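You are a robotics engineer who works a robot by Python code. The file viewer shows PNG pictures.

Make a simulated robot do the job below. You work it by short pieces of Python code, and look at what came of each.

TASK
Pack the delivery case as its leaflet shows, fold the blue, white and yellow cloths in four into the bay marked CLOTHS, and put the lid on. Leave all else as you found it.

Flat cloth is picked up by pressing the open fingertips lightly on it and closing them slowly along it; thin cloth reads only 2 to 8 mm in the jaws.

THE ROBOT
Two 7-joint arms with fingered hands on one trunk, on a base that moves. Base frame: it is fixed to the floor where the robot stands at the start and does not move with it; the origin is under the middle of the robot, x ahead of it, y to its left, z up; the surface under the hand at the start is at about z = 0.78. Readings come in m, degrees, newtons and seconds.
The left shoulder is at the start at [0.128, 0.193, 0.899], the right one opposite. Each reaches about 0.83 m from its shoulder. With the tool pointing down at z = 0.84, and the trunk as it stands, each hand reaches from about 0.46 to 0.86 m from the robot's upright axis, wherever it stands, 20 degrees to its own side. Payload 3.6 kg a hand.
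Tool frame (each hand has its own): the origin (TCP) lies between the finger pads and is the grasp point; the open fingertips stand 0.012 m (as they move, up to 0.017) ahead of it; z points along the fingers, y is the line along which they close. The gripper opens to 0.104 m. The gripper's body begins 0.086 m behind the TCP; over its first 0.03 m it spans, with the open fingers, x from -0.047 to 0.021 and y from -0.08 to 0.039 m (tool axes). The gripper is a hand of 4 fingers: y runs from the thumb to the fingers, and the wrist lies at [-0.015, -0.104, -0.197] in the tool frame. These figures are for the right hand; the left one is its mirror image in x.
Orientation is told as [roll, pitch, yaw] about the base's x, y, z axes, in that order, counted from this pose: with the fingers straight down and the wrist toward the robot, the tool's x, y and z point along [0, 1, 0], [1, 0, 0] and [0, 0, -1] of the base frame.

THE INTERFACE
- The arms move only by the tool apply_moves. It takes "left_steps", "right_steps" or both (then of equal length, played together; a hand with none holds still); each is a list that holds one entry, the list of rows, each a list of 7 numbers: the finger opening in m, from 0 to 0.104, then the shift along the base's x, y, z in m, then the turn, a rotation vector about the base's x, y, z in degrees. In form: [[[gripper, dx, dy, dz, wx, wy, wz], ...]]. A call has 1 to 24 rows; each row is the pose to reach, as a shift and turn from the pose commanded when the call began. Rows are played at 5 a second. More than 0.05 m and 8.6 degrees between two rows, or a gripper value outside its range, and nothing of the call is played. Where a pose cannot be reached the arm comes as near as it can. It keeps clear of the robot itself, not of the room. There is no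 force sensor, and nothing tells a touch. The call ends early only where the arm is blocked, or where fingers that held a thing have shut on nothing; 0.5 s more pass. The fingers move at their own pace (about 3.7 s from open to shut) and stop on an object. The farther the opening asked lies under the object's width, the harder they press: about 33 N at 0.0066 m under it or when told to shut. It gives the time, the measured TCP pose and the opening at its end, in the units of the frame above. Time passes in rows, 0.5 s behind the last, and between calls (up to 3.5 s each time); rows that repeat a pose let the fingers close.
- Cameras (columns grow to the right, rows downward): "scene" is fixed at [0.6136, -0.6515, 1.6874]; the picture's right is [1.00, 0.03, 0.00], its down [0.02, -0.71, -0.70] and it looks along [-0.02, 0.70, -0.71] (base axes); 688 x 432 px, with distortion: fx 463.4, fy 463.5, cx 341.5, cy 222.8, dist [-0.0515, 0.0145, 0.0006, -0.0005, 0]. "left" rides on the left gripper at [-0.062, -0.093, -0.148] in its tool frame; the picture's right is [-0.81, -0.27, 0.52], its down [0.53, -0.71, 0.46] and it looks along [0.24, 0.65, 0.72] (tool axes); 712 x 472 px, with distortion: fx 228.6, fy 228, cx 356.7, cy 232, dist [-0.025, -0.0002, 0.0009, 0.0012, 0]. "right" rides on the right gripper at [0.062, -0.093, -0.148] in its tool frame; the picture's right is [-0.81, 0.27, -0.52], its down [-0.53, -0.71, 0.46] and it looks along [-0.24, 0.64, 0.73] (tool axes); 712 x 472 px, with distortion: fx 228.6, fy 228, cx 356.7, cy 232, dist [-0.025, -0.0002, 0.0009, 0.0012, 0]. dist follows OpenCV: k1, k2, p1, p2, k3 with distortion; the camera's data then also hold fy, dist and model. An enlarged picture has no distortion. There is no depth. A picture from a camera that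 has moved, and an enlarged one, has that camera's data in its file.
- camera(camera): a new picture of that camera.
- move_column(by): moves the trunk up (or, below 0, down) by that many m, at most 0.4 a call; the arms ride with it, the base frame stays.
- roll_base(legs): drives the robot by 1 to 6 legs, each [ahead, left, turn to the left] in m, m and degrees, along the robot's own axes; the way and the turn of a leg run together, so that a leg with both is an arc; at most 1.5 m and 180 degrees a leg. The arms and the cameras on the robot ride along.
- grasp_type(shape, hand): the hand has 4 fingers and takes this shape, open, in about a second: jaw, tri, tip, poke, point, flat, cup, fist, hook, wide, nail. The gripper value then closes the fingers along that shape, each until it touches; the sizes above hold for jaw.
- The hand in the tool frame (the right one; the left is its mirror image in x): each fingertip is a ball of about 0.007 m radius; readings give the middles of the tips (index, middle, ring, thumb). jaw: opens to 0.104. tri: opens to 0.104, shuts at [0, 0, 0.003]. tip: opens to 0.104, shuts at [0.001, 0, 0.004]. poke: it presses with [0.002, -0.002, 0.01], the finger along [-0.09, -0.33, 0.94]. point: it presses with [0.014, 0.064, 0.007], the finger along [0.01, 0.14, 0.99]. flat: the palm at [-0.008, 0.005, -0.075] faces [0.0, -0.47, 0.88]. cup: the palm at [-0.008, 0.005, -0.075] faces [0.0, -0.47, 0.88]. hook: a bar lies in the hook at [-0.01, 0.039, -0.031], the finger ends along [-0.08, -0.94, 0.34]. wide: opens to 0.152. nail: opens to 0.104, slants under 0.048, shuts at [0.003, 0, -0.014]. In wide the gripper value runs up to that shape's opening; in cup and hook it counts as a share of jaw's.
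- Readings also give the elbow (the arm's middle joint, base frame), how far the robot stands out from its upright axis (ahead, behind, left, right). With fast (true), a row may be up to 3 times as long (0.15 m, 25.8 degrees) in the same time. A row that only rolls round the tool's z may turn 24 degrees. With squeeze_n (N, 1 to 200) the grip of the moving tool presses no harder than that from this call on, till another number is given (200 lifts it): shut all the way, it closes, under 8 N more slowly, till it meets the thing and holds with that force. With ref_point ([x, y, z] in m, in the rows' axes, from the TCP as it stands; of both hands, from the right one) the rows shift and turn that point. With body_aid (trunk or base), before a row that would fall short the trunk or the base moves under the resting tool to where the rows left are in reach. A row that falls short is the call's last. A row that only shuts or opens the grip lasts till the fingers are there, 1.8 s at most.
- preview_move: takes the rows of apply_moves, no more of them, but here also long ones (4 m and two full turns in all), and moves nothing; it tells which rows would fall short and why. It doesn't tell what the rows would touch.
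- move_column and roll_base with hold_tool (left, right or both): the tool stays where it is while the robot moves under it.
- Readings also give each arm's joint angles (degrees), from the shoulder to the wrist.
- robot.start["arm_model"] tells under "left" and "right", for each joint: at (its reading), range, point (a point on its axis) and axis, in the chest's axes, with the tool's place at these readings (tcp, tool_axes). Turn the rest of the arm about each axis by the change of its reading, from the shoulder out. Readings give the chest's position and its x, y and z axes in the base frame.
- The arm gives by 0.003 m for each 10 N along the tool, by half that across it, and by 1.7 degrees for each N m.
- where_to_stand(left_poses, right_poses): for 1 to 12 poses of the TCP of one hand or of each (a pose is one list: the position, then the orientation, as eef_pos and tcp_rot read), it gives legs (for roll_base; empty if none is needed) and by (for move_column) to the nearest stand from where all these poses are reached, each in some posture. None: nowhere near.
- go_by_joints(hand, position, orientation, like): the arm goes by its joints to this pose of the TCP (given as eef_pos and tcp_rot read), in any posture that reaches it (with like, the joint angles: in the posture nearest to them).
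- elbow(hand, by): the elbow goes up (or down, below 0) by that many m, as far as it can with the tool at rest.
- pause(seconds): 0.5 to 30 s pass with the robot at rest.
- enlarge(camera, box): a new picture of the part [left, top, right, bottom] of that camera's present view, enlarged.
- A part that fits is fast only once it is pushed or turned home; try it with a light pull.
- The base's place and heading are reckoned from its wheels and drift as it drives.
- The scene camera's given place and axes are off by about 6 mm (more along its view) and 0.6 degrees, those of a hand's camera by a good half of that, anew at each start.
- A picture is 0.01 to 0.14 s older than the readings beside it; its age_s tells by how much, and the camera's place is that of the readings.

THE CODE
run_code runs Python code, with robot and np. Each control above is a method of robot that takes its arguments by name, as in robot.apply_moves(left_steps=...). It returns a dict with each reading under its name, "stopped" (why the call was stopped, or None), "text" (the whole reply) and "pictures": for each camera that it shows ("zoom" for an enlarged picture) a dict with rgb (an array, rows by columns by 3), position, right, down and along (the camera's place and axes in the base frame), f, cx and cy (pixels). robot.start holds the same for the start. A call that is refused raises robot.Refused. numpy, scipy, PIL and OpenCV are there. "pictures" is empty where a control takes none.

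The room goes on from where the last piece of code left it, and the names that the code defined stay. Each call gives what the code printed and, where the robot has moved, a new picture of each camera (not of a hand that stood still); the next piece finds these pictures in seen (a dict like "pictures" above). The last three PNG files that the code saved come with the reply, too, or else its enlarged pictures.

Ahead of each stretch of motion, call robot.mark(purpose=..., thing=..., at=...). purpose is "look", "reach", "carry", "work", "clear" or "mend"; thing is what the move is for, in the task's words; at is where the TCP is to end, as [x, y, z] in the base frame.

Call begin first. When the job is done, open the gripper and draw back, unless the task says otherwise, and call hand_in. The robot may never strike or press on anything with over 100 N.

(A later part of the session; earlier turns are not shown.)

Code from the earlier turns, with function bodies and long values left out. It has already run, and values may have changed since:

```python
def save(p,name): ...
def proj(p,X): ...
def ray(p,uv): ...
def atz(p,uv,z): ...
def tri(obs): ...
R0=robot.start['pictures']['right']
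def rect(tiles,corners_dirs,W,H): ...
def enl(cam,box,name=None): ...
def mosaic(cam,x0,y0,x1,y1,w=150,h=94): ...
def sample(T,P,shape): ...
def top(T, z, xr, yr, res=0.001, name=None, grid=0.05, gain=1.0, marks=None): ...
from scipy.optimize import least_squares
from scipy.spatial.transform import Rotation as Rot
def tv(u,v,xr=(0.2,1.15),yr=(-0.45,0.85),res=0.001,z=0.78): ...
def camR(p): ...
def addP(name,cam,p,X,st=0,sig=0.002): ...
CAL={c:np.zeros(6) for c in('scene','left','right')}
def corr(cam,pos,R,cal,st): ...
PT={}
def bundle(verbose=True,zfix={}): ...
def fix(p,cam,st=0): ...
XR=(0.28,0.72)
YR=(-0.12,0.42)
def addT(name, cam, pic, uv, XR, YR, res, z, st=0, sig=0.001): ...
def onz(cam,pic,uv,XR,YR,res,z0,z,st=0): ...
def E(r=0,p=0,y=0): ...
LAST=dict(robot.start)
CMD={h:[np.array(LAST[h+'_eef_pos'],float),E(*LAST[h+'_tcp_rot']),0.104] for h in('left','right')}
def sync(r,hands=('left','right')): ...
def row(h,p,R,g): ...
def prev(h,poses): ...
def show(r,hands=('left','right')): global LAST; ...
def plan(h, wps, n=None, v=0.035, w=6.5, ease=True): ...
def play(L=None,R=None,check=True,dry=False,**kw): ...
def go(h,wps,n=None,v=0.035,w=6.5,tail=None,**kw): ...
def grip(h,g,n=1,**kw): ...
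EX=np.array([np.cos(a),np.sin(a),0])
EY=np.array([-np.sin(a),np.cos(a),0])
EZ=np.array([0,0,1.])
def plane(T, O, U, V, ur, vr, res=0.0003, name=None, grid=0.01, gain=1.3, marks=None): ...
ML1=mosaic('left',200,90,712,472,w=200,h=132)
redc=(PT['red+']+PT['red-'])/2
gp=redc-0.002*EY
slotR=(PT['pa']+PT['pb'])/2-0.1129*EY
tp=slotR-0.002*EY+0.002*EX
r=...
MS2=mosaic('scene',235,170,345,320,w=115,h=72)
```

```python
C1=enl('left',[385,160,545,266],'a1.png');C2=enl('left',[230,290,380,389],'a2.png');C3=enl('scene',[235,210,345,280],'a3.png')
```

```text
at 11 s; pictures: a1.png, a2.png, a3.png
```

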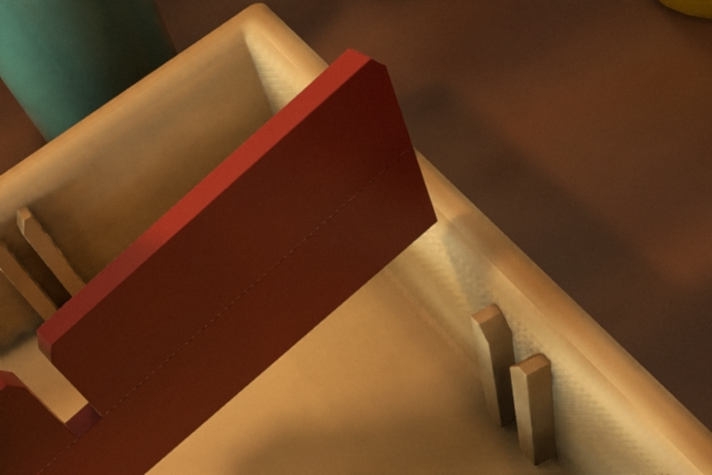

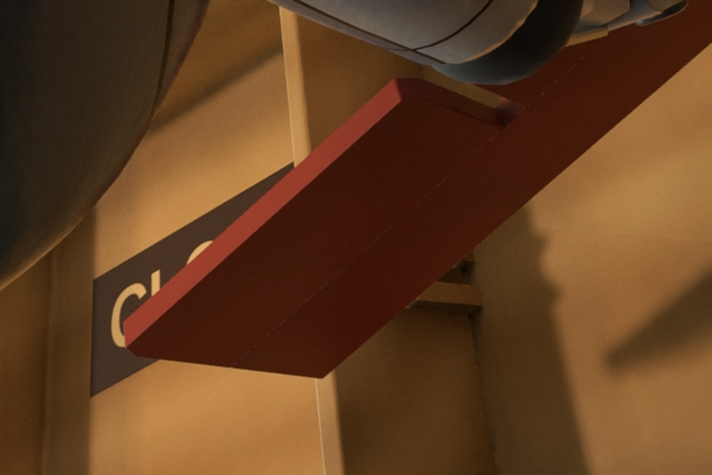

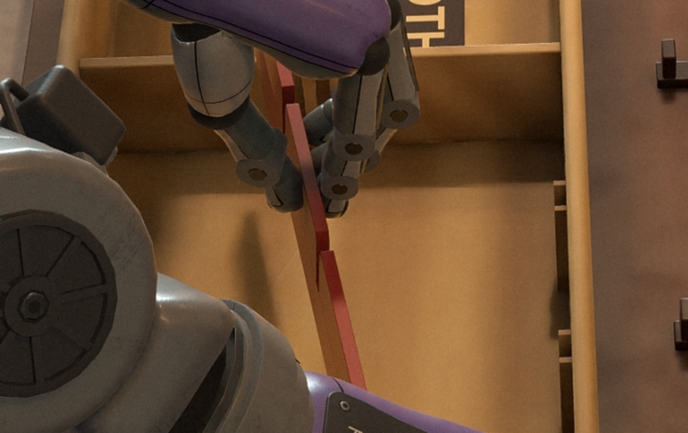

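```python
def addU(name,cam,p,uv,st=0,sig=0.001): addP(name,cam,p,p['position']+ray(p,uv)[0],st,sig)
addU('ea','left',C1,(485,313),sig=.002);addU('eb','left',C1,(531,364),sig=.002);addU('f2b','left',C1,(23,214),sig=.002);addU('cFR','left',C1,(259,3),sig=.003)
addU('lab1','left',C2,(93,280),sig=.002);addU('lab2','left',C2,(91,397),sig=.002)
# the earlier right-camera view of these ribs
_c=dict(CAL); CAL['right']=np.array([-.0009,-.0003,-.0003,*np.radians([-.01,.04,-.27])])
addT('ea','right',R0,(1175,647),XR,YR,.0004,.843,sig=.002);addT('eb','right',R0,(1178,679),XR,YR,.0004,.843,sig=.002);CAL.update(_c)
bundle()
def fitplate(obs,x0,dims0,dsig):
    # obs: (pic, uv, fn(dims)->local (t,u,w))
    def f(x):
        R=Rot.from_rotvec(x[3:6]);r=[]
        for p,uv,fn in obs:
            X=x[:3]+R.apply(fn(x[6:]));d=ray(p,uv)[0];v=X-p['position'];r.extend((v-d*(v@d))/0.0005)
        r.extend((x[6:]-dims0)/dsig);return np.array(r)
    s=least_squares(f,np.r_[x0,dims0],loss='soft_l1');x=s.x
    print('pos',x[:3].round(4),'rot',Rot.from_rotvec(x[3:6]).as_euler('xyz',degrees=True).round(2),'dims',x[6:].round(4),'res',(np.linalg.norm(s.fun[:3*len(obs)].reshape(-1,3),axis=1)*.5).round(1))
    return x[:3],Rot.from_rotvec(x[3:6]),x[6:]
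c1,c2,c3=fix(C1,'left'),fix(C2,'left'),fix(C3,'scene');T=.0025
obs=[(c1,(437,220),lambda d:(-T,-d[0]/2,-d[1])),(c1,(371,60),lambda d:(-T,-d[0]/2+.002,0)),(c1,(351,48),lambda d:(T,-d[0]/2+.002,0)),(c1,(415,149),lambda d:(-T,-d[0]/2,-d[1]/2)),
(c1,(103,416),lambda d:(-T,-d[2]-.0033,-d[1]/2)),(c1,(78,438),lambda d:(-T,-d[2]+.0033,-d[1]/2)),
(c2,(323,378),lambda d:(-T,d[0]/2,-d[1])),(c2,(126,346),lambda d:(-T,d[0]/2-.002,0)),(c2,(125,324),lambda d:(T,d[0]/2-.002,0)),(c2,(232,367),lambda d:(-T,d[0]/2,-d[1]/2)),(c2,(503,126),lambda d:(-T,d[2]+.0033,-d[1]/2)),
(c3,(326,251),lambda d:(0,-d[2]-.0053,0)),(c3,(292,104),lambda d:(0,d[2]-.0053,0))]
pp,RR,dd=fitplate(obs,[.447,.063,.9,0,0,.1],np.array([.2285,.048,.0385]),np.array([.002,.003,.0005]))
```

```text
tab [ 1.0353 -0.2588  0.7771] [1.2, 1.5, 2.2]
lidb [ 0.7214 -0.0466  0.7782] [0.5, 0.4]
lidt [ 0.7211 -0.0472  0.8904] [0.7, 0.7, 0.7]
hf1 [0.8235 0.1168 0.8913] [0.4, 0.1, 0.4]
hf2 [0.8142 0.2374 0.8903] [0.7, 0.3, 0.3]
lab1 [0.4811 0.3291 0.7871] [0.2, 0.1, 0.1]
lab2 [0.4458 0.3264 0.7865] [0.5, 0.1, 0.1]
blue [0.5303 0.6444 0.784 ] [0.7, 0.4]
ytip [ 0.7519 -0.1829  0.7794] [0.5, 0.8, 0.7]
cup1 [ 0.6284 -0.0098  0.8716] [0.4, 0.1, 0.1]
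cup2 [ 0.6335 -0.1266  0.8717] [0.4, 0.5, 0.3]
cup3 [ 0.4372 -0.256   0.8704] [0.3, 0.1]
ycap [ 0.5507 -0.1666  0.8796] [0.4, 0.2]
dcap [ 0.4289 -0.1579  0.9131] [1.0, 0.2]
f1a [0.5402 0.1171 0.8364] [0.2, 0.3, 0.1, 0.1]
f1b [0.5413 0.1034 0.8363] [0.2, 0.6, 0.3, 0.3]
f2a [0.5466 0.039  0.8367] [0.3, 0.8, 0.0, 0.4]
f2b [0.5477 0.0259 0.8363] [0.1, 0.3, 0.2, 0.2, 0.2]
pa [0.4432 0.177  0.8365] [0.3, 0.1]
pb [0.4298 0.1758 0.8368] [0.1, 0.1]
red+ [0.5835 0.2734 0.8343] [0.1, 0.0, 0.1]
red- [0.6027 0.0461 0.8347] [0.3, 0.1, 0.1]
b1+ [0.6242 0.2617 0.835 ] [0.2, 0.1]
b1- [0.6414 0.0635 0.8344] [0.3, 0.1, 0.2]
b2+ [0.6644 0.2652 0.8346] [0.3, 0.0, 0.3]
b2- [0.681  0.0669 0.8347] [0.4, 0.2, 0.3]
parF [0.5358 0.1906 0.8404] [0.1, 0.1]
parN [0.3359 0.1741 0.8404] [0.2, 0.1]
cFR [ 0.565  -0.0524  0.8431] [0.3, 0.2, 0.8]
ea [ 0.4619 -0.0501  0.8379] [0.0, 0.1]
eb [ 0.4488 -0.051   0.8371] [0.0, 0.0]
scene [-4.1  2.  -7.7] [-0.01 -0.13 -0.09]
left [-1.7 -1.   1.6] [0.11 0.24 0.18]
right [0.3 0.6 0.1] [-0.08  0.17 -0.21]
pos [0.4497 0.063  0.9009] rot [-0.81  4.85 16.42] dims [0.2311 0.0499 0.0387] res [0.4 0.1 0.3 1.  0.1 0.4 0.2 0.2 0.7 0.4 0.3 0.5 0.9]
at 11 s; pictures: none, as the robot has not moved
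```

```python
def meas(h): return np.array(LAST[h+'_eef_pos']),E(*LAST[h+'_tcp_rot'])
def handfor(h,pp,RR,pd,Rd,bias=True):
    # commanded hand pose that brings an object now at (pp,RR) to (pd,Rd)
    D=Rd*RR.inv(); return pd+D.apply(CMD[h][0]-pp), D*CMD[h][1]
sp=(PT['pa']+PT['pb'])/2;se=(PT['ea']+PT['eb'])/2
slotR=(sp+se)/2; yawR=np.degrees(np.arctan2(se[0]-sp[0],sp[1]-se[1]));print(slotR,yawR)
pd=np.array([slotR[0],slotR[1],0.8435+dd[1]])
hp,hR=handfor('left',pp,RR,pd,E(0,0,yawR));print(hp,hR.as_euler('xyz',degrees=True))
r=go('left',[(hp,hR,0)],w=4)
print(r['left_fingertips'])
C1=enl('left',[385,160,545,266],'a1.png');C2=enl('left',[230,290,380,389],'a2.png');C3=enl('scene',[235,210,345,280],'a3.png')
```

```text
[0.44593338 0.06291716 0.83706753] 4.736181998506547
[0.44460709 0.06202433 0.88635839] [ 1.75700646 -4.58953173 -6.79280124]
t 12.2 stopped: None base [0.0012, -0.0019, 0.2] chest [0.079, -0.0001, 1.0392]
  left [0.4439, 0.0618, 0.8873] [1.6, -4.5, -6.7] w 0.0 q [132.7, 40.5, -84.2, 140.3, 59.0, -95.6, 90.0] el [0.349, 0.373, 1.058]
  err left [-0.7 -0.2  0.9] [-0.1  0.1  0.1]
[[-0.0043, 0.0072, 0.0057], [0.0102, 0.0069, 0.0028], [0.0274, 0.0044, -0.0005], [-0.0013, -0.0065, 0.003]]
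at 12 s; pictures: scene, left, a1.png, a2.png, a3.png
```

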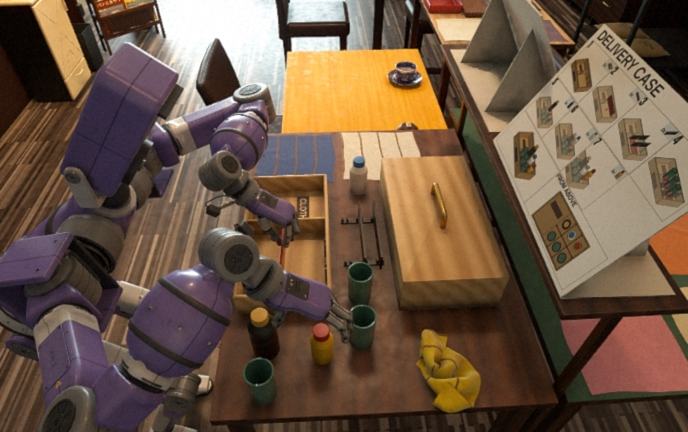

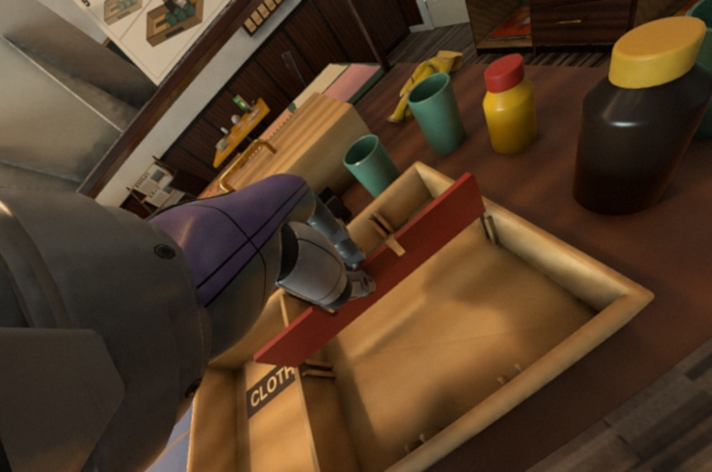

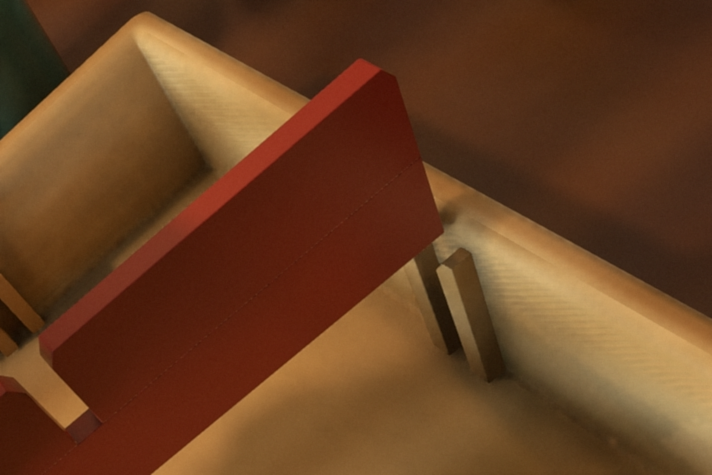

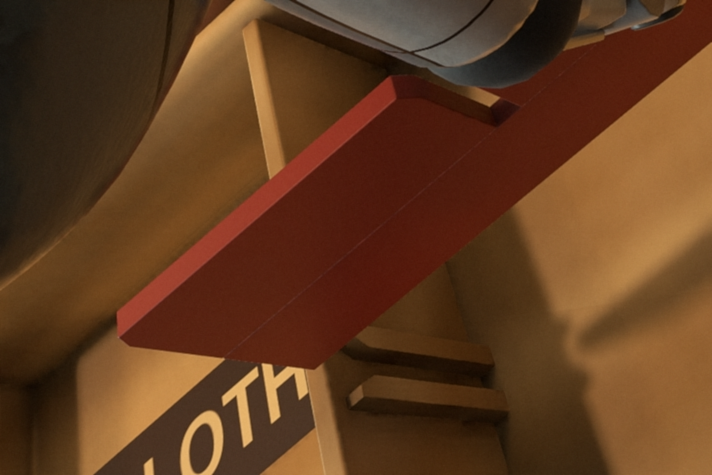

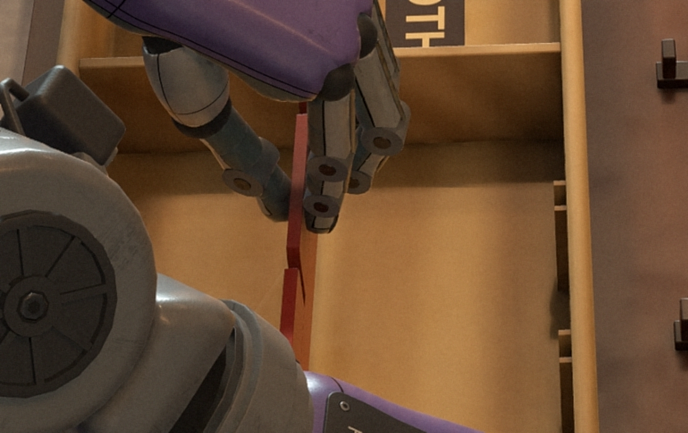

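```python
addU('eb','left',C1,(455,257),sig=.001);addU('pb','left',C2,(353,400),sig=.0015);addU('parF','left',C2,(251,22),sig=.002);addU('cFR','left',C1,(144,12),sig=.003)
bundle(verbose=False)
for k in('pa','pb','ea','eb','parF'):print(k,PT[k].round(4))
c1,c2,c3=fix(C1,'left'),fix(C2,'left'),fix(C3,'scene')
obs=[(c1,(443,230),lambda d:(-T,-d[0]/2,-d[1])),(c1,(381,70),lambda d:(-T,-d[0]/2+.002,0)),(c1,(361,58),lambda d:(T,-d[0]/2+.002,0)),(c1,(421,158),lambda d:(-T,-d[0]/2,-d[1]/2)),
(c1,(103,423),lambda d:(-T,-d[2]-.0033,-d[1]/2)),(c1,(77,444),lambda d:(-T,-d[2]+.0033,-d[1]/2)),
(c2,(316,369),lambda d:(-T,d[0]/2,-d[1])),(c2,(118,336),lambda d:(-T,d[0]/2-.002,0)),(c2,(117,314),lambda d:(T,d[0]/2-.002,0)),(c2,(224,358),lambda d:(-T,d[0]/2,-d[1]/2)),(c2,(496,126),lambda d:(-T,d[2]+.0033,-d[1]/2)),
(c3,(291,269),lambda d:(0,-d[2]-.0053,0)),(c3,(301,114),lambda d:(0,d[2]-.0053,0))]
pp,RR,dd=fitplate(obs,[.447,.063,.9,0,0,.1],np.array([.230,.049,.0385]),np.array([.001,.003,.0005]))
for s in(1,-1): print('bottom corner',(pp+RR.apply([0,s*dd[0]/2,-dd[1]])).round(4))
print((PT['pa']+PT['pb'])/2,(PT['ea']+PT['eb'])/2)
```

```text
scene [-4.3  1.9 -7.8] [-0.01 -0.16 -0.04]
left [-1.8  0.   1.6] [0.1  0.25 0.2 ]
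right [-0.3  1.  -0.2] [-0.13  0.14 -0.2 ]
pa [0.4425 0.1777 0.836 ]
pb [0.4287 0.1768 0.8363]
ea [ 0.4611 -0.0495  0.8374]
eb [ 0.4479 -0.0506  0.8372]
parF [0.5354 0.1911 0.8395]
pos [0.4448 0.0637 0.8932] rot [ 0.28 -0.54  3.84] dims [0.2309 0.0501 0.0387] res [0.5 0.1 0.4 0.5 0.3 0.1 0.  0.4 0.5 0.4 0.2 0.6 0.5]
bottom corner [0.4375 0.1792 0.8437]
bottom corner [ 0.453  -0.0512  0.8426]
[0.4355688  0.17724322 0.83613748] [ 0.45448935 -0.05008701  0.83729101]
at 12 s; pictures: none, as the robot has not moved
```

```python
sp=(PT['pa']+PT['pb'])/2;se=(PT['ea']+PT['eb'])/2
slotR=(sp+se)/2; yawR=np.degrees(np.arctan2(se[0]-sp[0],sp[1]-se[1]))
pd=np.array([slotR[0],slotR[1],pp[2]-0.001])
hp,hR=handfor('left',pp,RR,pd,E(0,0,yawR))
r=play(L=[(hp+[0,0,-z],hR,0) for z in(0,0.002,0.005,0.009,0.013,0.018)])
C1=enl('left',[385,160,545,266],'a1.png');C2=enl('left',[230,290,380,389],'a2.png')
```

```text
t 13.9 stopped: None base [0.0012, -0.0019, 0.2] chest [0.0789, -0.0001, 1.0392]
  left [0.4441, 0.0619, 0.869] [1.6, -4.0, -5.9] w 0.0 q [130.3, 40.2, -86.1, 140.4, 55.8, -95.6, 91.3] el [0.351, 0.372, 1.046]
  err left [-0.7  0.1  1.6] [ 0.2  0.1 -0. ]
at 14 s; pictures: scene, left, a1.png, a2.png
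```

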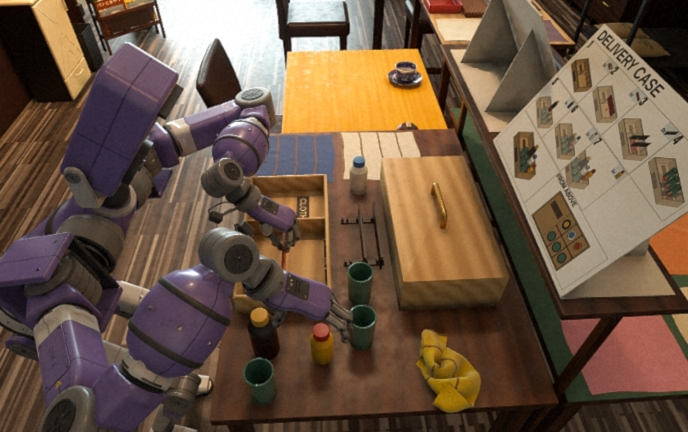

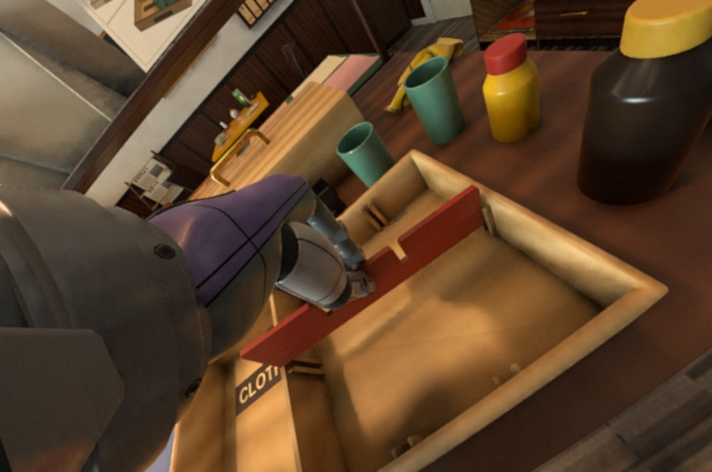

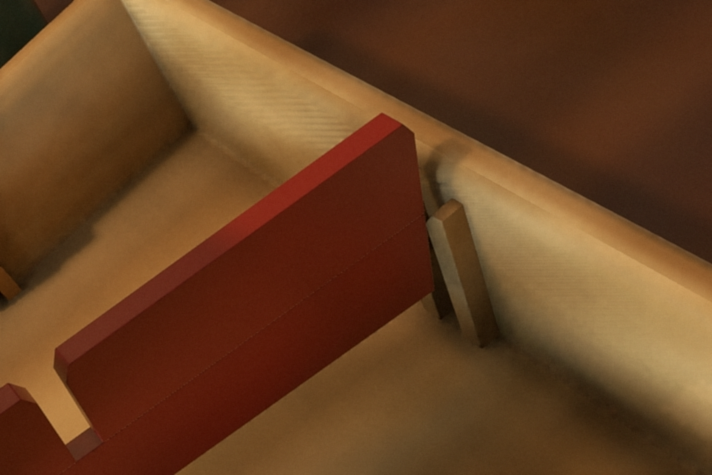

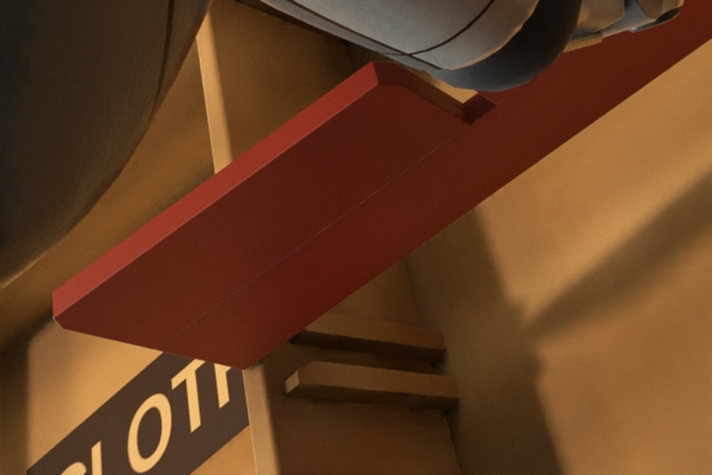

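```python
addU('eb','left',C1,(447,209),sig=.001);addU('pb','left',C2,(289,386),sig=.0015)
bundle(verbose=False)
for k in('pa','pb','ea','eb','parF','parN'):print(k,PT[k].round(4))
C3=enl('scene',[235,210,345,280],'a3.png')
c1,c2,c3=fix(C1,'left'),fix(C2,'left'),fix(C3,'scene')
obs=[(c1,(433,292),lambda d:(-T,-d[0]/2,-d[1])),(c1,(401,124),lambda d:(-T,-d[0]/2+.002,0)),(c1,(382,113),lambda d:(T,-d[0]/2+.002,0)),(c1,(425,218),lambda d:(-T,-d[0]/2,-d[1]/2)),
(c1,(102,441),lambda d:(-T,-d[2]-.0033,-d[1]/2)),(c1,(76,461),lambda d:(-T,-d[2]+.0033,-d[1]/2)),
(c2,(246,369),lambda d:(-T,d[0]/2,-d[1])),(c2,(53,317),lambda d:(-T,d[0]/2-.002,0)),(c2,(53,293),lambda d:(T,d[0]/2-.002,0)),(c2,(157,351),lambda d:(-T,d[0]/2,-d[1]/2)),(c2,(471,124),lambda d:(-T,d[2]+.0033,-d[1]/2))]
pp,RR,dd=fitplate(obs,[.447,.063,.88,0,0,.1],np.array([.2309,.050,.0387]),np.array([.0003,.001,.0005]))
for s in(1,-1): print('bottom corner',(pp+RR.apply([0,s*dd[0]/2,-dd[1]])).round(4))
top([c1,c2],0.8400,(0.40,0.48),(0.15,0.22),res=0.0001,name='t1.png',gain=1.3,grid=0.01)
top([c1,c2],0.837,(0.42,0.50),(-0.09,-0.02),res=0.0001,name='t2.png',gain=1.3,grid=0.01);
```

```text
scene [-4.1  2.  -7.7] [ 0.   -0.18 -0.06]
left [-2.2  0.3  1.6] [0.08 0.27 0.2 ]
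right [-0.5  1.  -0.3] [-0.12  0.11 -0.22]
pa [0.4422 0.1781 0.8359]
pb [0.4283 0.1773 0.8361]
ea [ 0.461  -0.0492  0.8372]
eb [ 0.4478 -0.0504  0.8366]
parF [0.5351 0.1915 0.8395]
parN [0.3347 0.1752 0.8399]
pos [0.4449 0.0633 0.8751] rot [ 7.5  -0.34  4.14] dims [0.2309 0.0504 0.0386] res [0.1 0.4 0.2 0.9 0.4 0.2 0.3 0.3 0.4 0.5 0.1]
bottom corner [0.4363 0.1841 0.8402]
bottom corner [ 0.453  -0.0442  0.8101]
at 14 s; pictures: a3.png, t1.png, t2.png
```

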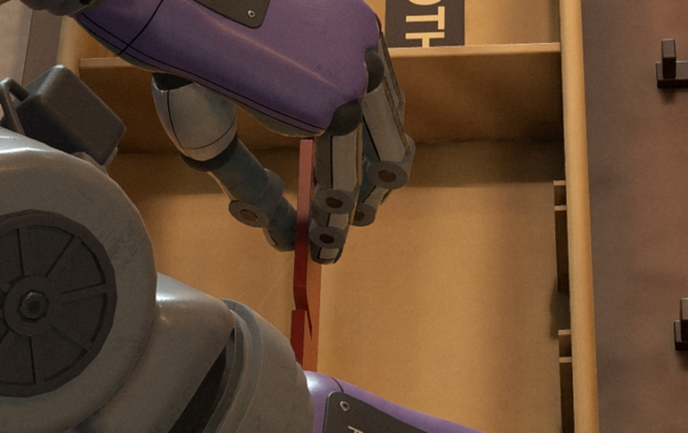

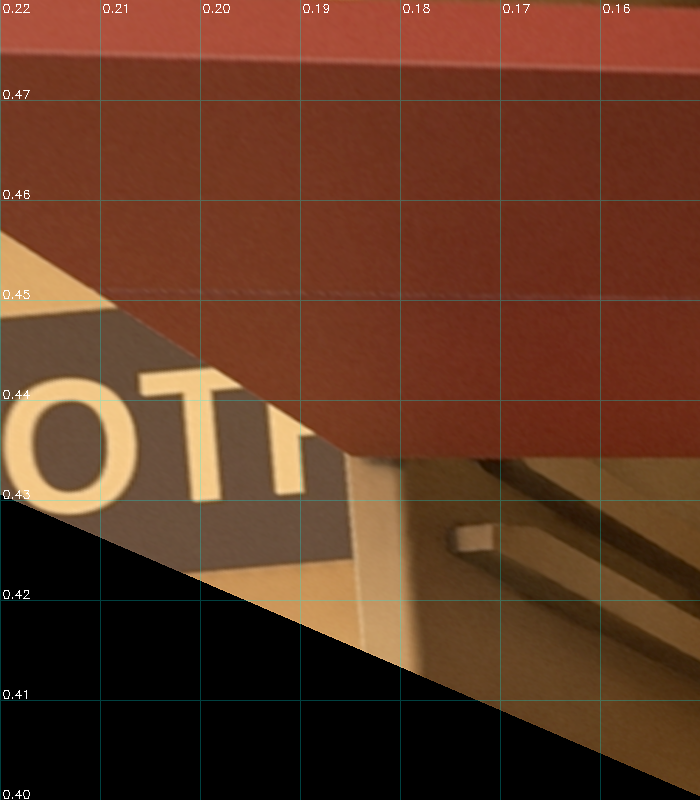

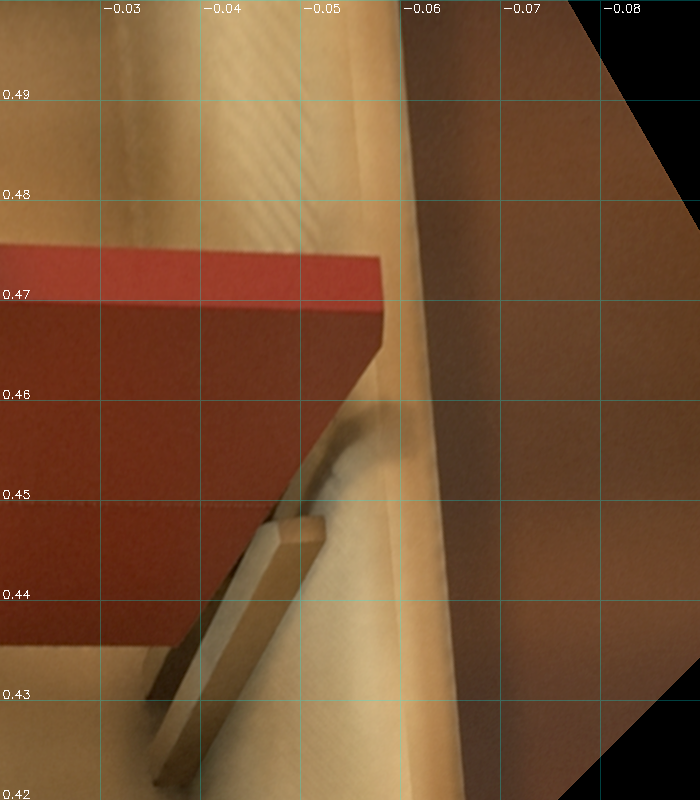

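```python
sp=(PT['pa']+PT['pb'])/2;se=(PT['ea']+PT['eb'])/2; yawR=np.degrees(np.arctan2(se[0]-sp[0],sp[1]-se[1]));print(sp,se,yawR)
Rd=E(2.5,0,yawR); corner=np.array([sp[0],0.1783,0.8410])
pd=corner-Rd.apply([0,dd[0]/2,-dd[1]])
robot.mark(purpose='mend',thing='red divider',at=[0.445,0.062,0.828])
hp,hR=handfor('left',pp,RR,pd,Rd);print(hp-CMD['left'][0])
r=go('left',[(hp,hR,0)],n=4)
C1=enl('left',[385,160,545,266],'a1.png');C2=enl('left',[230,290,380,389],'a2.png')
```

```text
[0.43522563 0.17770873 0.83599088] [ 0.45436003 -0.04976651  0.83686795] 4.808195843079674
[ 0.00024468 -0.002829    0.01134604]
t 15.1 stopped: None base [0.0012, -0.0019, 0.2] chest [0.079, 0.0001, 1.0392]
  left [0.4446, 0.0591, 0.8802] [-3.8, -4.6, -4.6] w 0.0 q [129.5, 43.1, -83.1, 141.4, 56.4, -92.6, 92.8] el [0.342, 0.385, 1.044]
  err left [-0.4  0.1  1.5] [-0.2  0.   0.2]
at 15 s; pictures: scene, left, a1.png, a2.png
```

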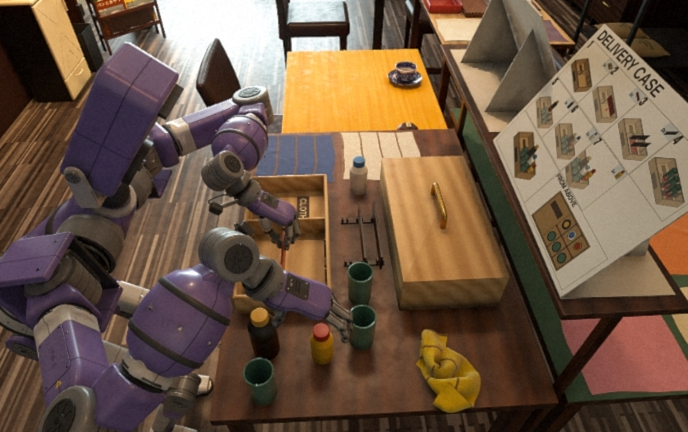

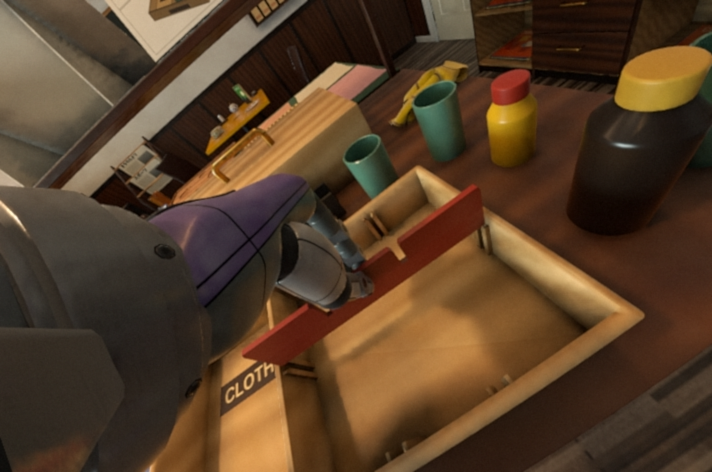

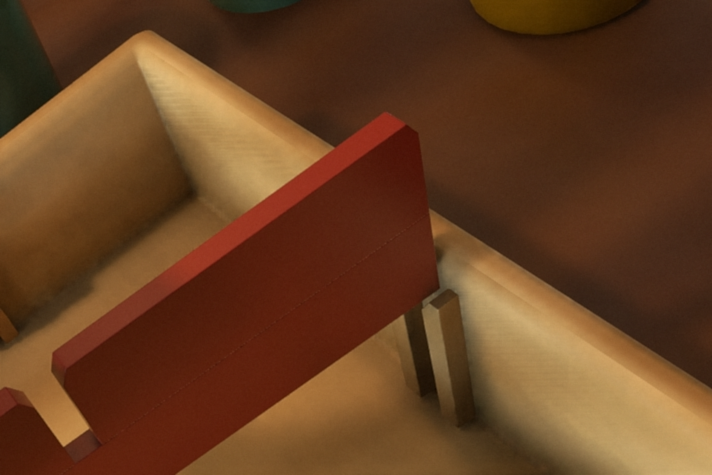

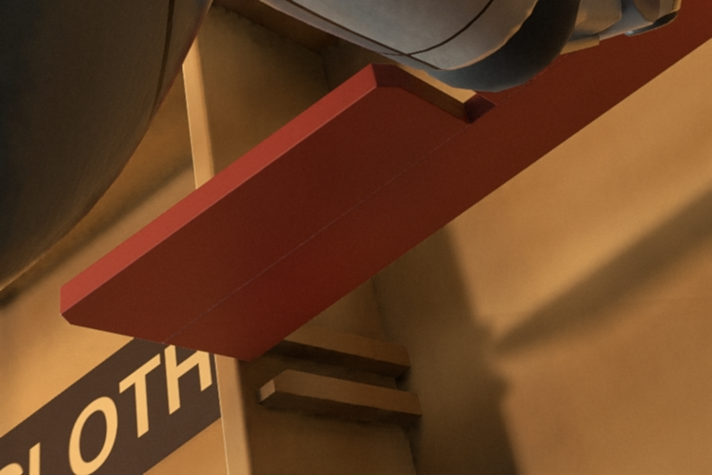

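```python
c1,c2=fix(C1,'left'),fix(C2,'left')
obs=[(c1,(439,287),lambda d:(-T,-d[0]/2,-d[1])),(c1,(405,123),lambda d:(-T,-d[0]/2+.002,0)),(c1,(386,111),lambda d:(T,-d[0]/2+.002,0)),(c1,(430,216),lambda d:(-T,-d[0]/2,-d[1]/2)),
(c1,(100,444),lambda d:(-T,-d[2]-.0033,-d[1]/2)),(c1,(75,463),lambda d:(-T,-d[2]+.0033,-d[1]/2)),
(c2,(249,361),lambda d:(-T,d[0]/2,-d[1])),(c2,(61,313),lambda d:(-T,d[0]/2-.002,0)),(c2,(61,289),lambda d:(T,d[0]/2-.002,0)),(c2,(161,343),lambda d:(-T,d[0]/2,-d[1]/2)),(c2,(470,123),lambda d:(-T,d[2]+.0033,-d[1]/2))]
pp,RR,dd=fitplate(obs,[.447,.063,.88,0,0,.1],np.array([.2309,.050,.0387]),np.array([.0003,.001,.0005]))
for s in(1,-1): print('bottom corner',(pp+RR.apply([0,s*dd[0]/2,-dd[1]])).round(4))
top([c1,c2],0.8400,(0.40,0.48),(0.15,0.22),res=0.0001,name='t1.png',gain=1.3,grid=0.01)
top([c1,c2],0.837,(0.42,0.50),(-0.09,-0.02),res=0.0001,name='t2.png',gain=1.3,grid=0.01);
```

```text
pos [0.445  0.0619 0.8863] rot [ 0.94 -0.42  4.15] dims [0.2309 0.0496 0.0385] res [0.2 0.5 0.3 0.9 0.4 0.3 0.4 0.3 0.4 0.2 0.1]
bottom corner [0.4369 0.1778 0.8387]
bottom corner [ 0.4537 -0.0524  0.8349]
at 15 s; pictures: t1.png, t2.png
```

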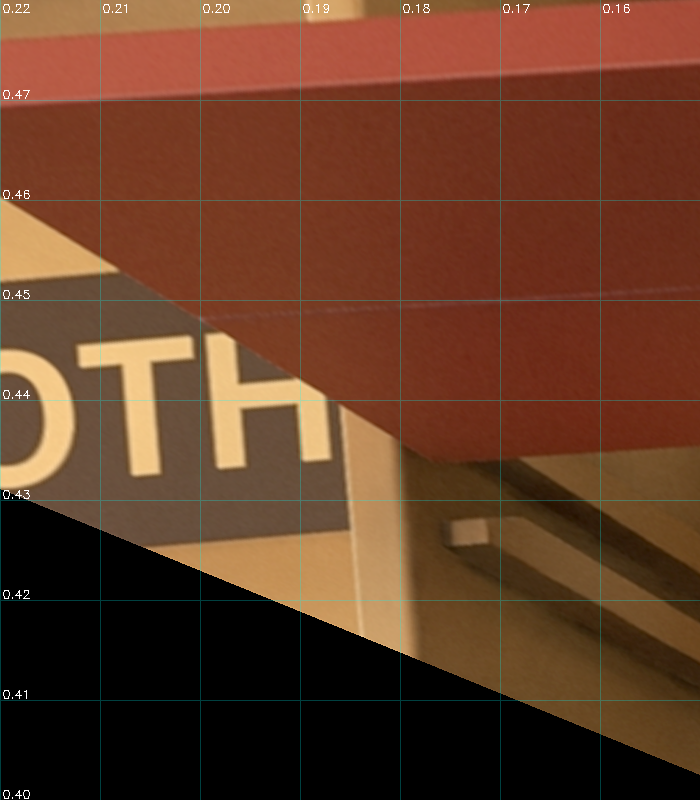

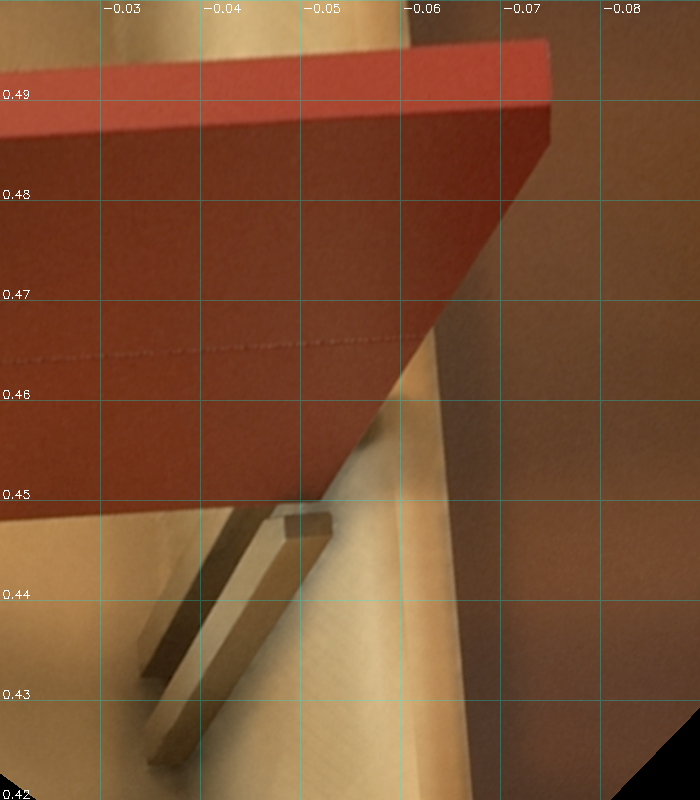

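```python
pd=np.array([0.4448,0.0627,pp[2]]);hp,hR=handfor('left',pp,RR,pd,E(0,0,yawR))
robot.mark(purpose='carry',thing='red divider',at=(hp-[0,0,0.05]).tolist())
r=play(L=[(hp+[0,0,-z],hR,0) for z in(0.003,0.007,0.013,0.021,0.030,0.039,0.046,0.0502)])
C1=enl('left',[385,160,545,266],'a1.png');C2=enl('left',[230,290,380,389],'a2.png')
```

```text
t 16.9 stopped: None base [0.0012, -0.0019, 0.2] chest [0.0784, 0.0, 1.041]
  left [0.4444, 0.06, 0.8303] [-4.5, -4.3, -4.0] w 0.0 q [122.8, 43.9, -89.2, 141.9, 45.4, -89.8, 95.1] el [0.339, 0.388, 1.014]
  err left [-0.4  0.3  1.7] [0.1 0.  0.1]
at 17 s; pictures: scene, left, a1.png, a2.png
```

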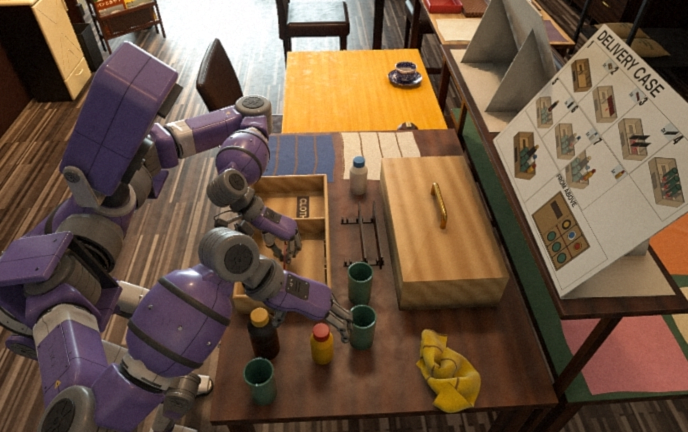

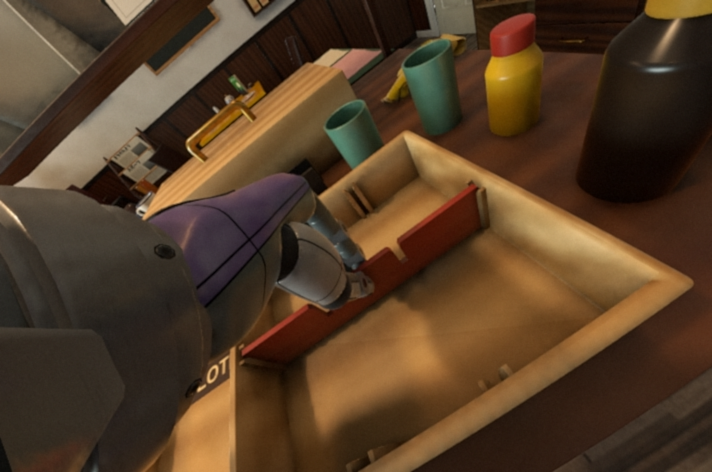

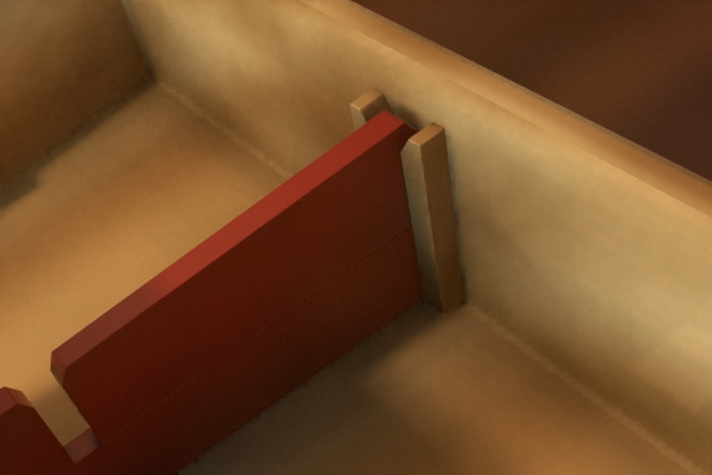

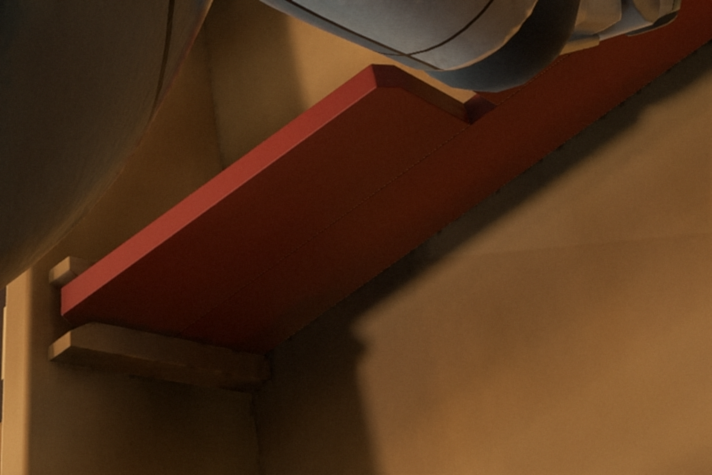

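```python
Zs=mosaic('scene',325,185,400,285,w=115,h=72)
top(fix(Zs,'scene'),0.8346,(0.58,0.74),(0.03,0.30),res=0.0002,name='t1.png',gain=1.5,grid=0.02,marks=[PT[k] for k in('b1+','b1-','b2+','b2-')]);
```

```text
at 17 s; pictures: t1.png
```

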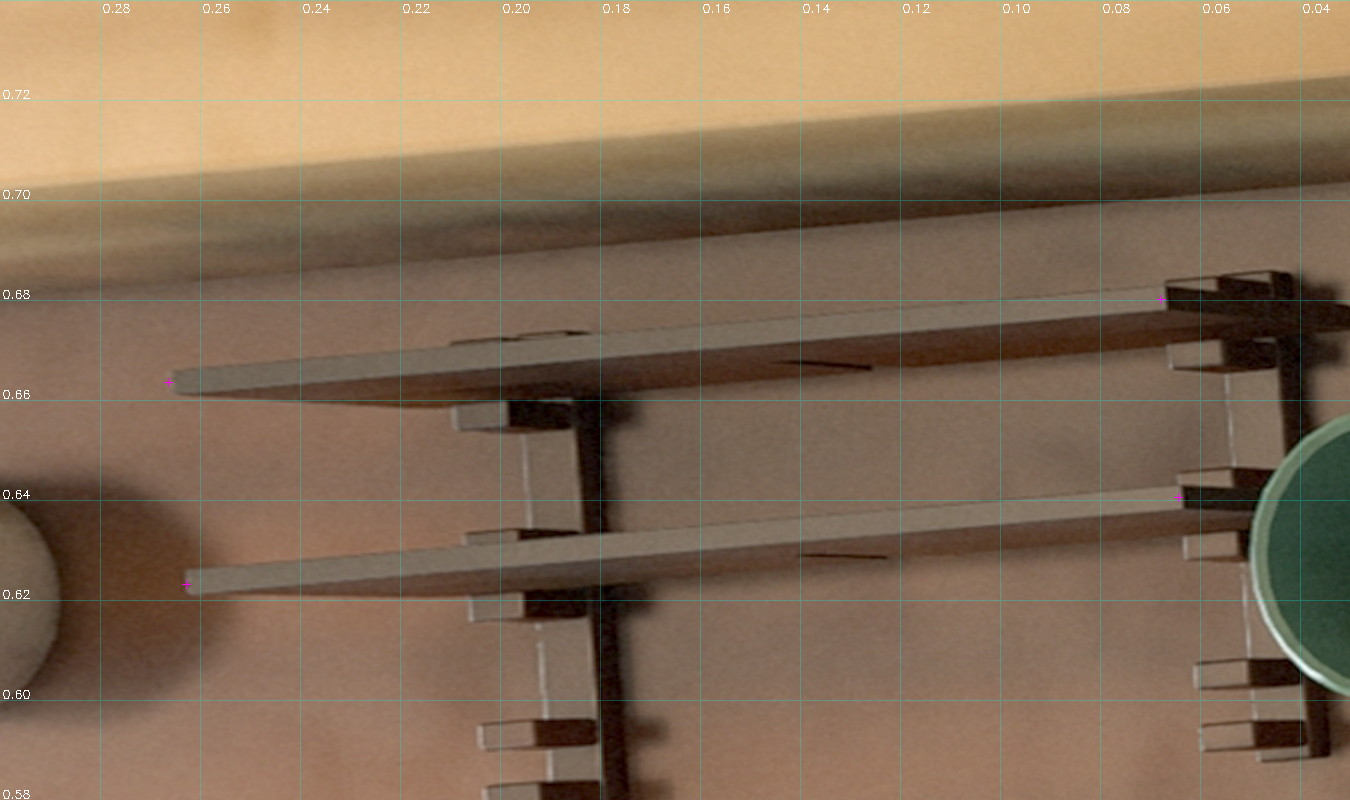

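```python
b1c=(PT['b1+']+PT['b1-'])/2
gp=b1c+0.021*EY-0.001*EX;gp[2]=0.8245
Rg=E(0,0,5)*E(0,-4,-9)
robot.mark(purpose='clear',thing='red divider',at=(CMD['left'][0]+[0,0,0.05]).tolist())
p0=CMD['left'][0].copy()
L=[(p0,CMD['left'][1],0.016)]*3
r=play(L=L,check=False)
robot.mark(purpose='reach',thing='first black divider',at=gp.tolist())
r=go('left',[(p0+[0.002,0,0.035],None,0.016),((p0+gp)/2+[0,0,0.062],None,0.016),(gp+[-0.002,0,0.04],Rg,0.016),(gp,Rg,0.016)],v=0.028)
enl('left',[270,200,520,366],'a1.png');enl('scene',[300,180,410,270],'a2.png');
```

```text
t 18.5 stopped: None base [0.0012, -0.0019, 0.2] chest [0.0786, 0.0, 1.041]
  left [0.4444, 0.0601, 0.8299] [-4.5, -4.3, -4.0] w 0.0172 q [122.7, 43.9, -89.3, 141.9, 45.4, -89.7, 95.1] el [0.339, 0.388, 1.014]
  err left [-0.4  0.4  1.3] [0.1 0.  0.1]
t 21.9 stopped: None base [0.0012, -0.0019, 0.2] chest [0.079, 0.0, 1.039]
  left [0.6286, 0.1847, 0.8253] [-0.1, -3.9, -4.2] w 0.0172 q [122.9, 51.3, -87.4, 103.5, 55.1, -64.1, 55.6] el [0.312, 0.418, 1.015]
  err left [-0.5  0.2  0.8] [-0.1  0.1 -0.2]
at 22 s; pictures: scene, left, a1.png, a2.png
```

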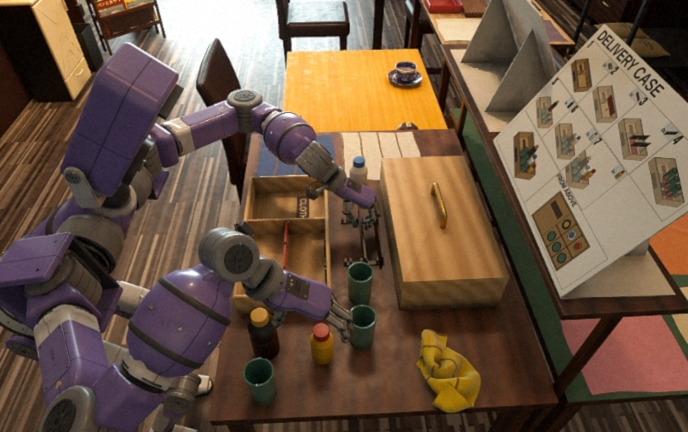

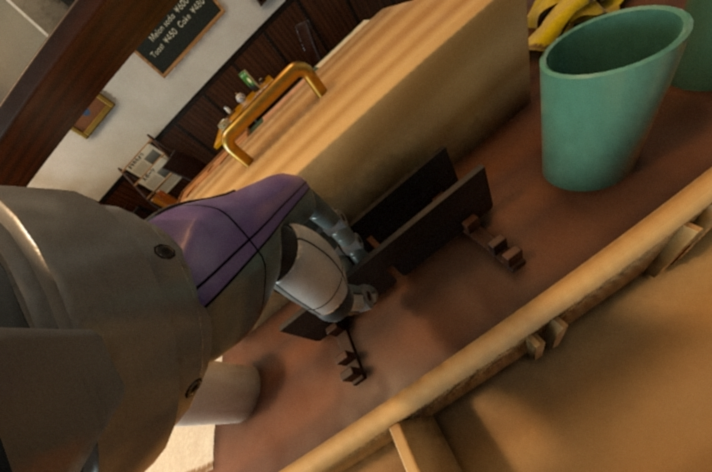

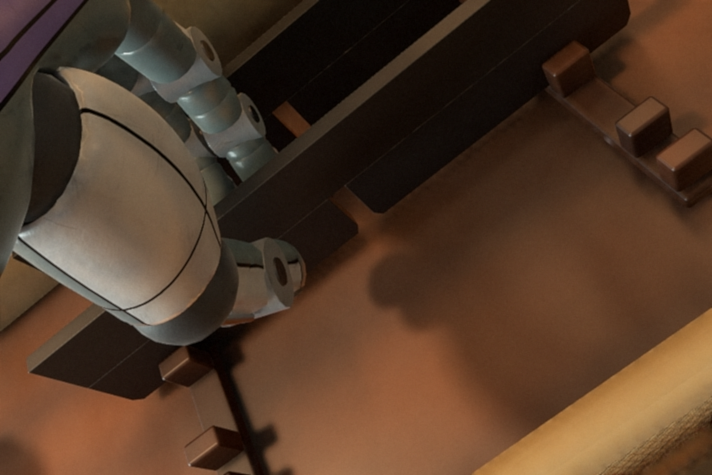

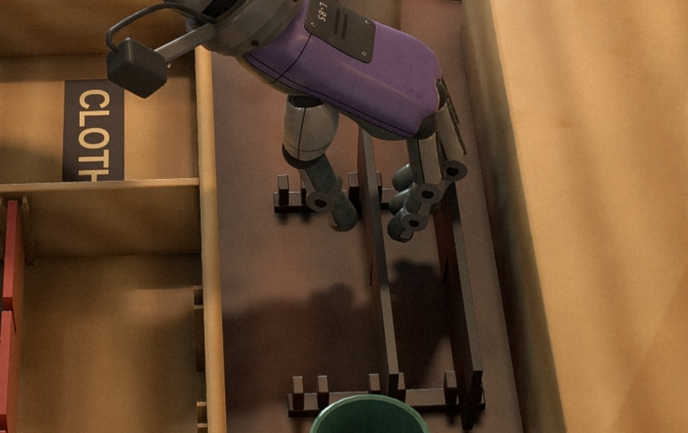

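```python
r=play(L=[(gp,Rg,0.0)]*3,squeeze_n=20);print(r['left_fingertips'])
a=np.radians(4.85);EX=np.array([np.cos(a),np.sin(a),0]);EY=np.array([-np.sin(a),np.cos(a),0])
s2=(PT['f2a']+PT['f2b'])/2-0.0975*EX; s1=(PT['f1a']+PT['f1b'])/2-0.0975*EX;print(s1,s2)
plate0=np.array([b1c[0],b1c[1],0.8346])
hp,hR=handfor('left',plate0,E(0,0,5),np.array([s2[0],s2[1],0.8346+0.068]),E(0,0,4.85-90));print(hp,hR.as_euler('xyz',degrees=True))
robot.mark(purpose='carry',thing='first black divider',at=(hp-[0,0,0.066]).tolist())
r=go('left',[(gp+[0,0,0.03],Rg,0),(gp+[-0.025,-0.01,0.078],E(0,0,-8)*Rg,0),(hp+[0.025,0.02,0.012],E(0,0,10)*hR,0),(hp,hR,0)],v=0.03,w=7)
print(r['left_fingertips'])
C1=enl('left',[385,140,545,246],'a1.png');C2=enl('left',[250,270,400,369],'a2.png');C3=enl('scene',[235,220,345,290],'a3.png')
```

```text
t 23.5 stopped: None base [0.0013, -0.0019, 0.2] chest [0.079, 0.0, 1.039]
  left [0.6288, 0.1852, 0.8255] [-0.1, -3.9, -4.0] w 0.0 q [122.9, 51.3, -87.4, 103.5, 55.0, -64.3, 55.7] el [0.312, 0.418, 1.015]
  err left [-0.3  0.7  1. ] [-0.1  0.1 -0. ]
[[-0.0126, 0.0068, 0.0042], [0.0113, 0.0045, 0.0035], [0.0264, 0.001, -0.0002], [-0.0038, -0.009, 0.0026]]
[0.44263844 0.10304703 0.83569306] [0.44904244 0.02516366 0.83584192]
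[0.4698827  0.02793557 0.8925    ] [  0.    -4.   -94.15]
t 27.8 stopped: None base [0.0012, -0.0019, 0.2] chest [0.0787, 0.0, 1.0402]
  left [0.4691, 0.0275, 0.8941] [0.0, -4.1, -94.1] w 0.0 q [122.1, 42.6, -74.2, 106.9, 111.6, -67.6, -32.0] el [0.343, 0.383, 1.017]
  err left [-0.8 -0.4  1.6] [-0.1  0.   0. ]
[[-0.0043, 0.0068, 0.0035], [0.011, 0.0053, 0.0036], [0.0269, 0.0012, 0.0003], [0.0013, -0.0096, 0.0031]]
at 28 s; pictures: scene, left, a1.png, a2.png, a3.png
```

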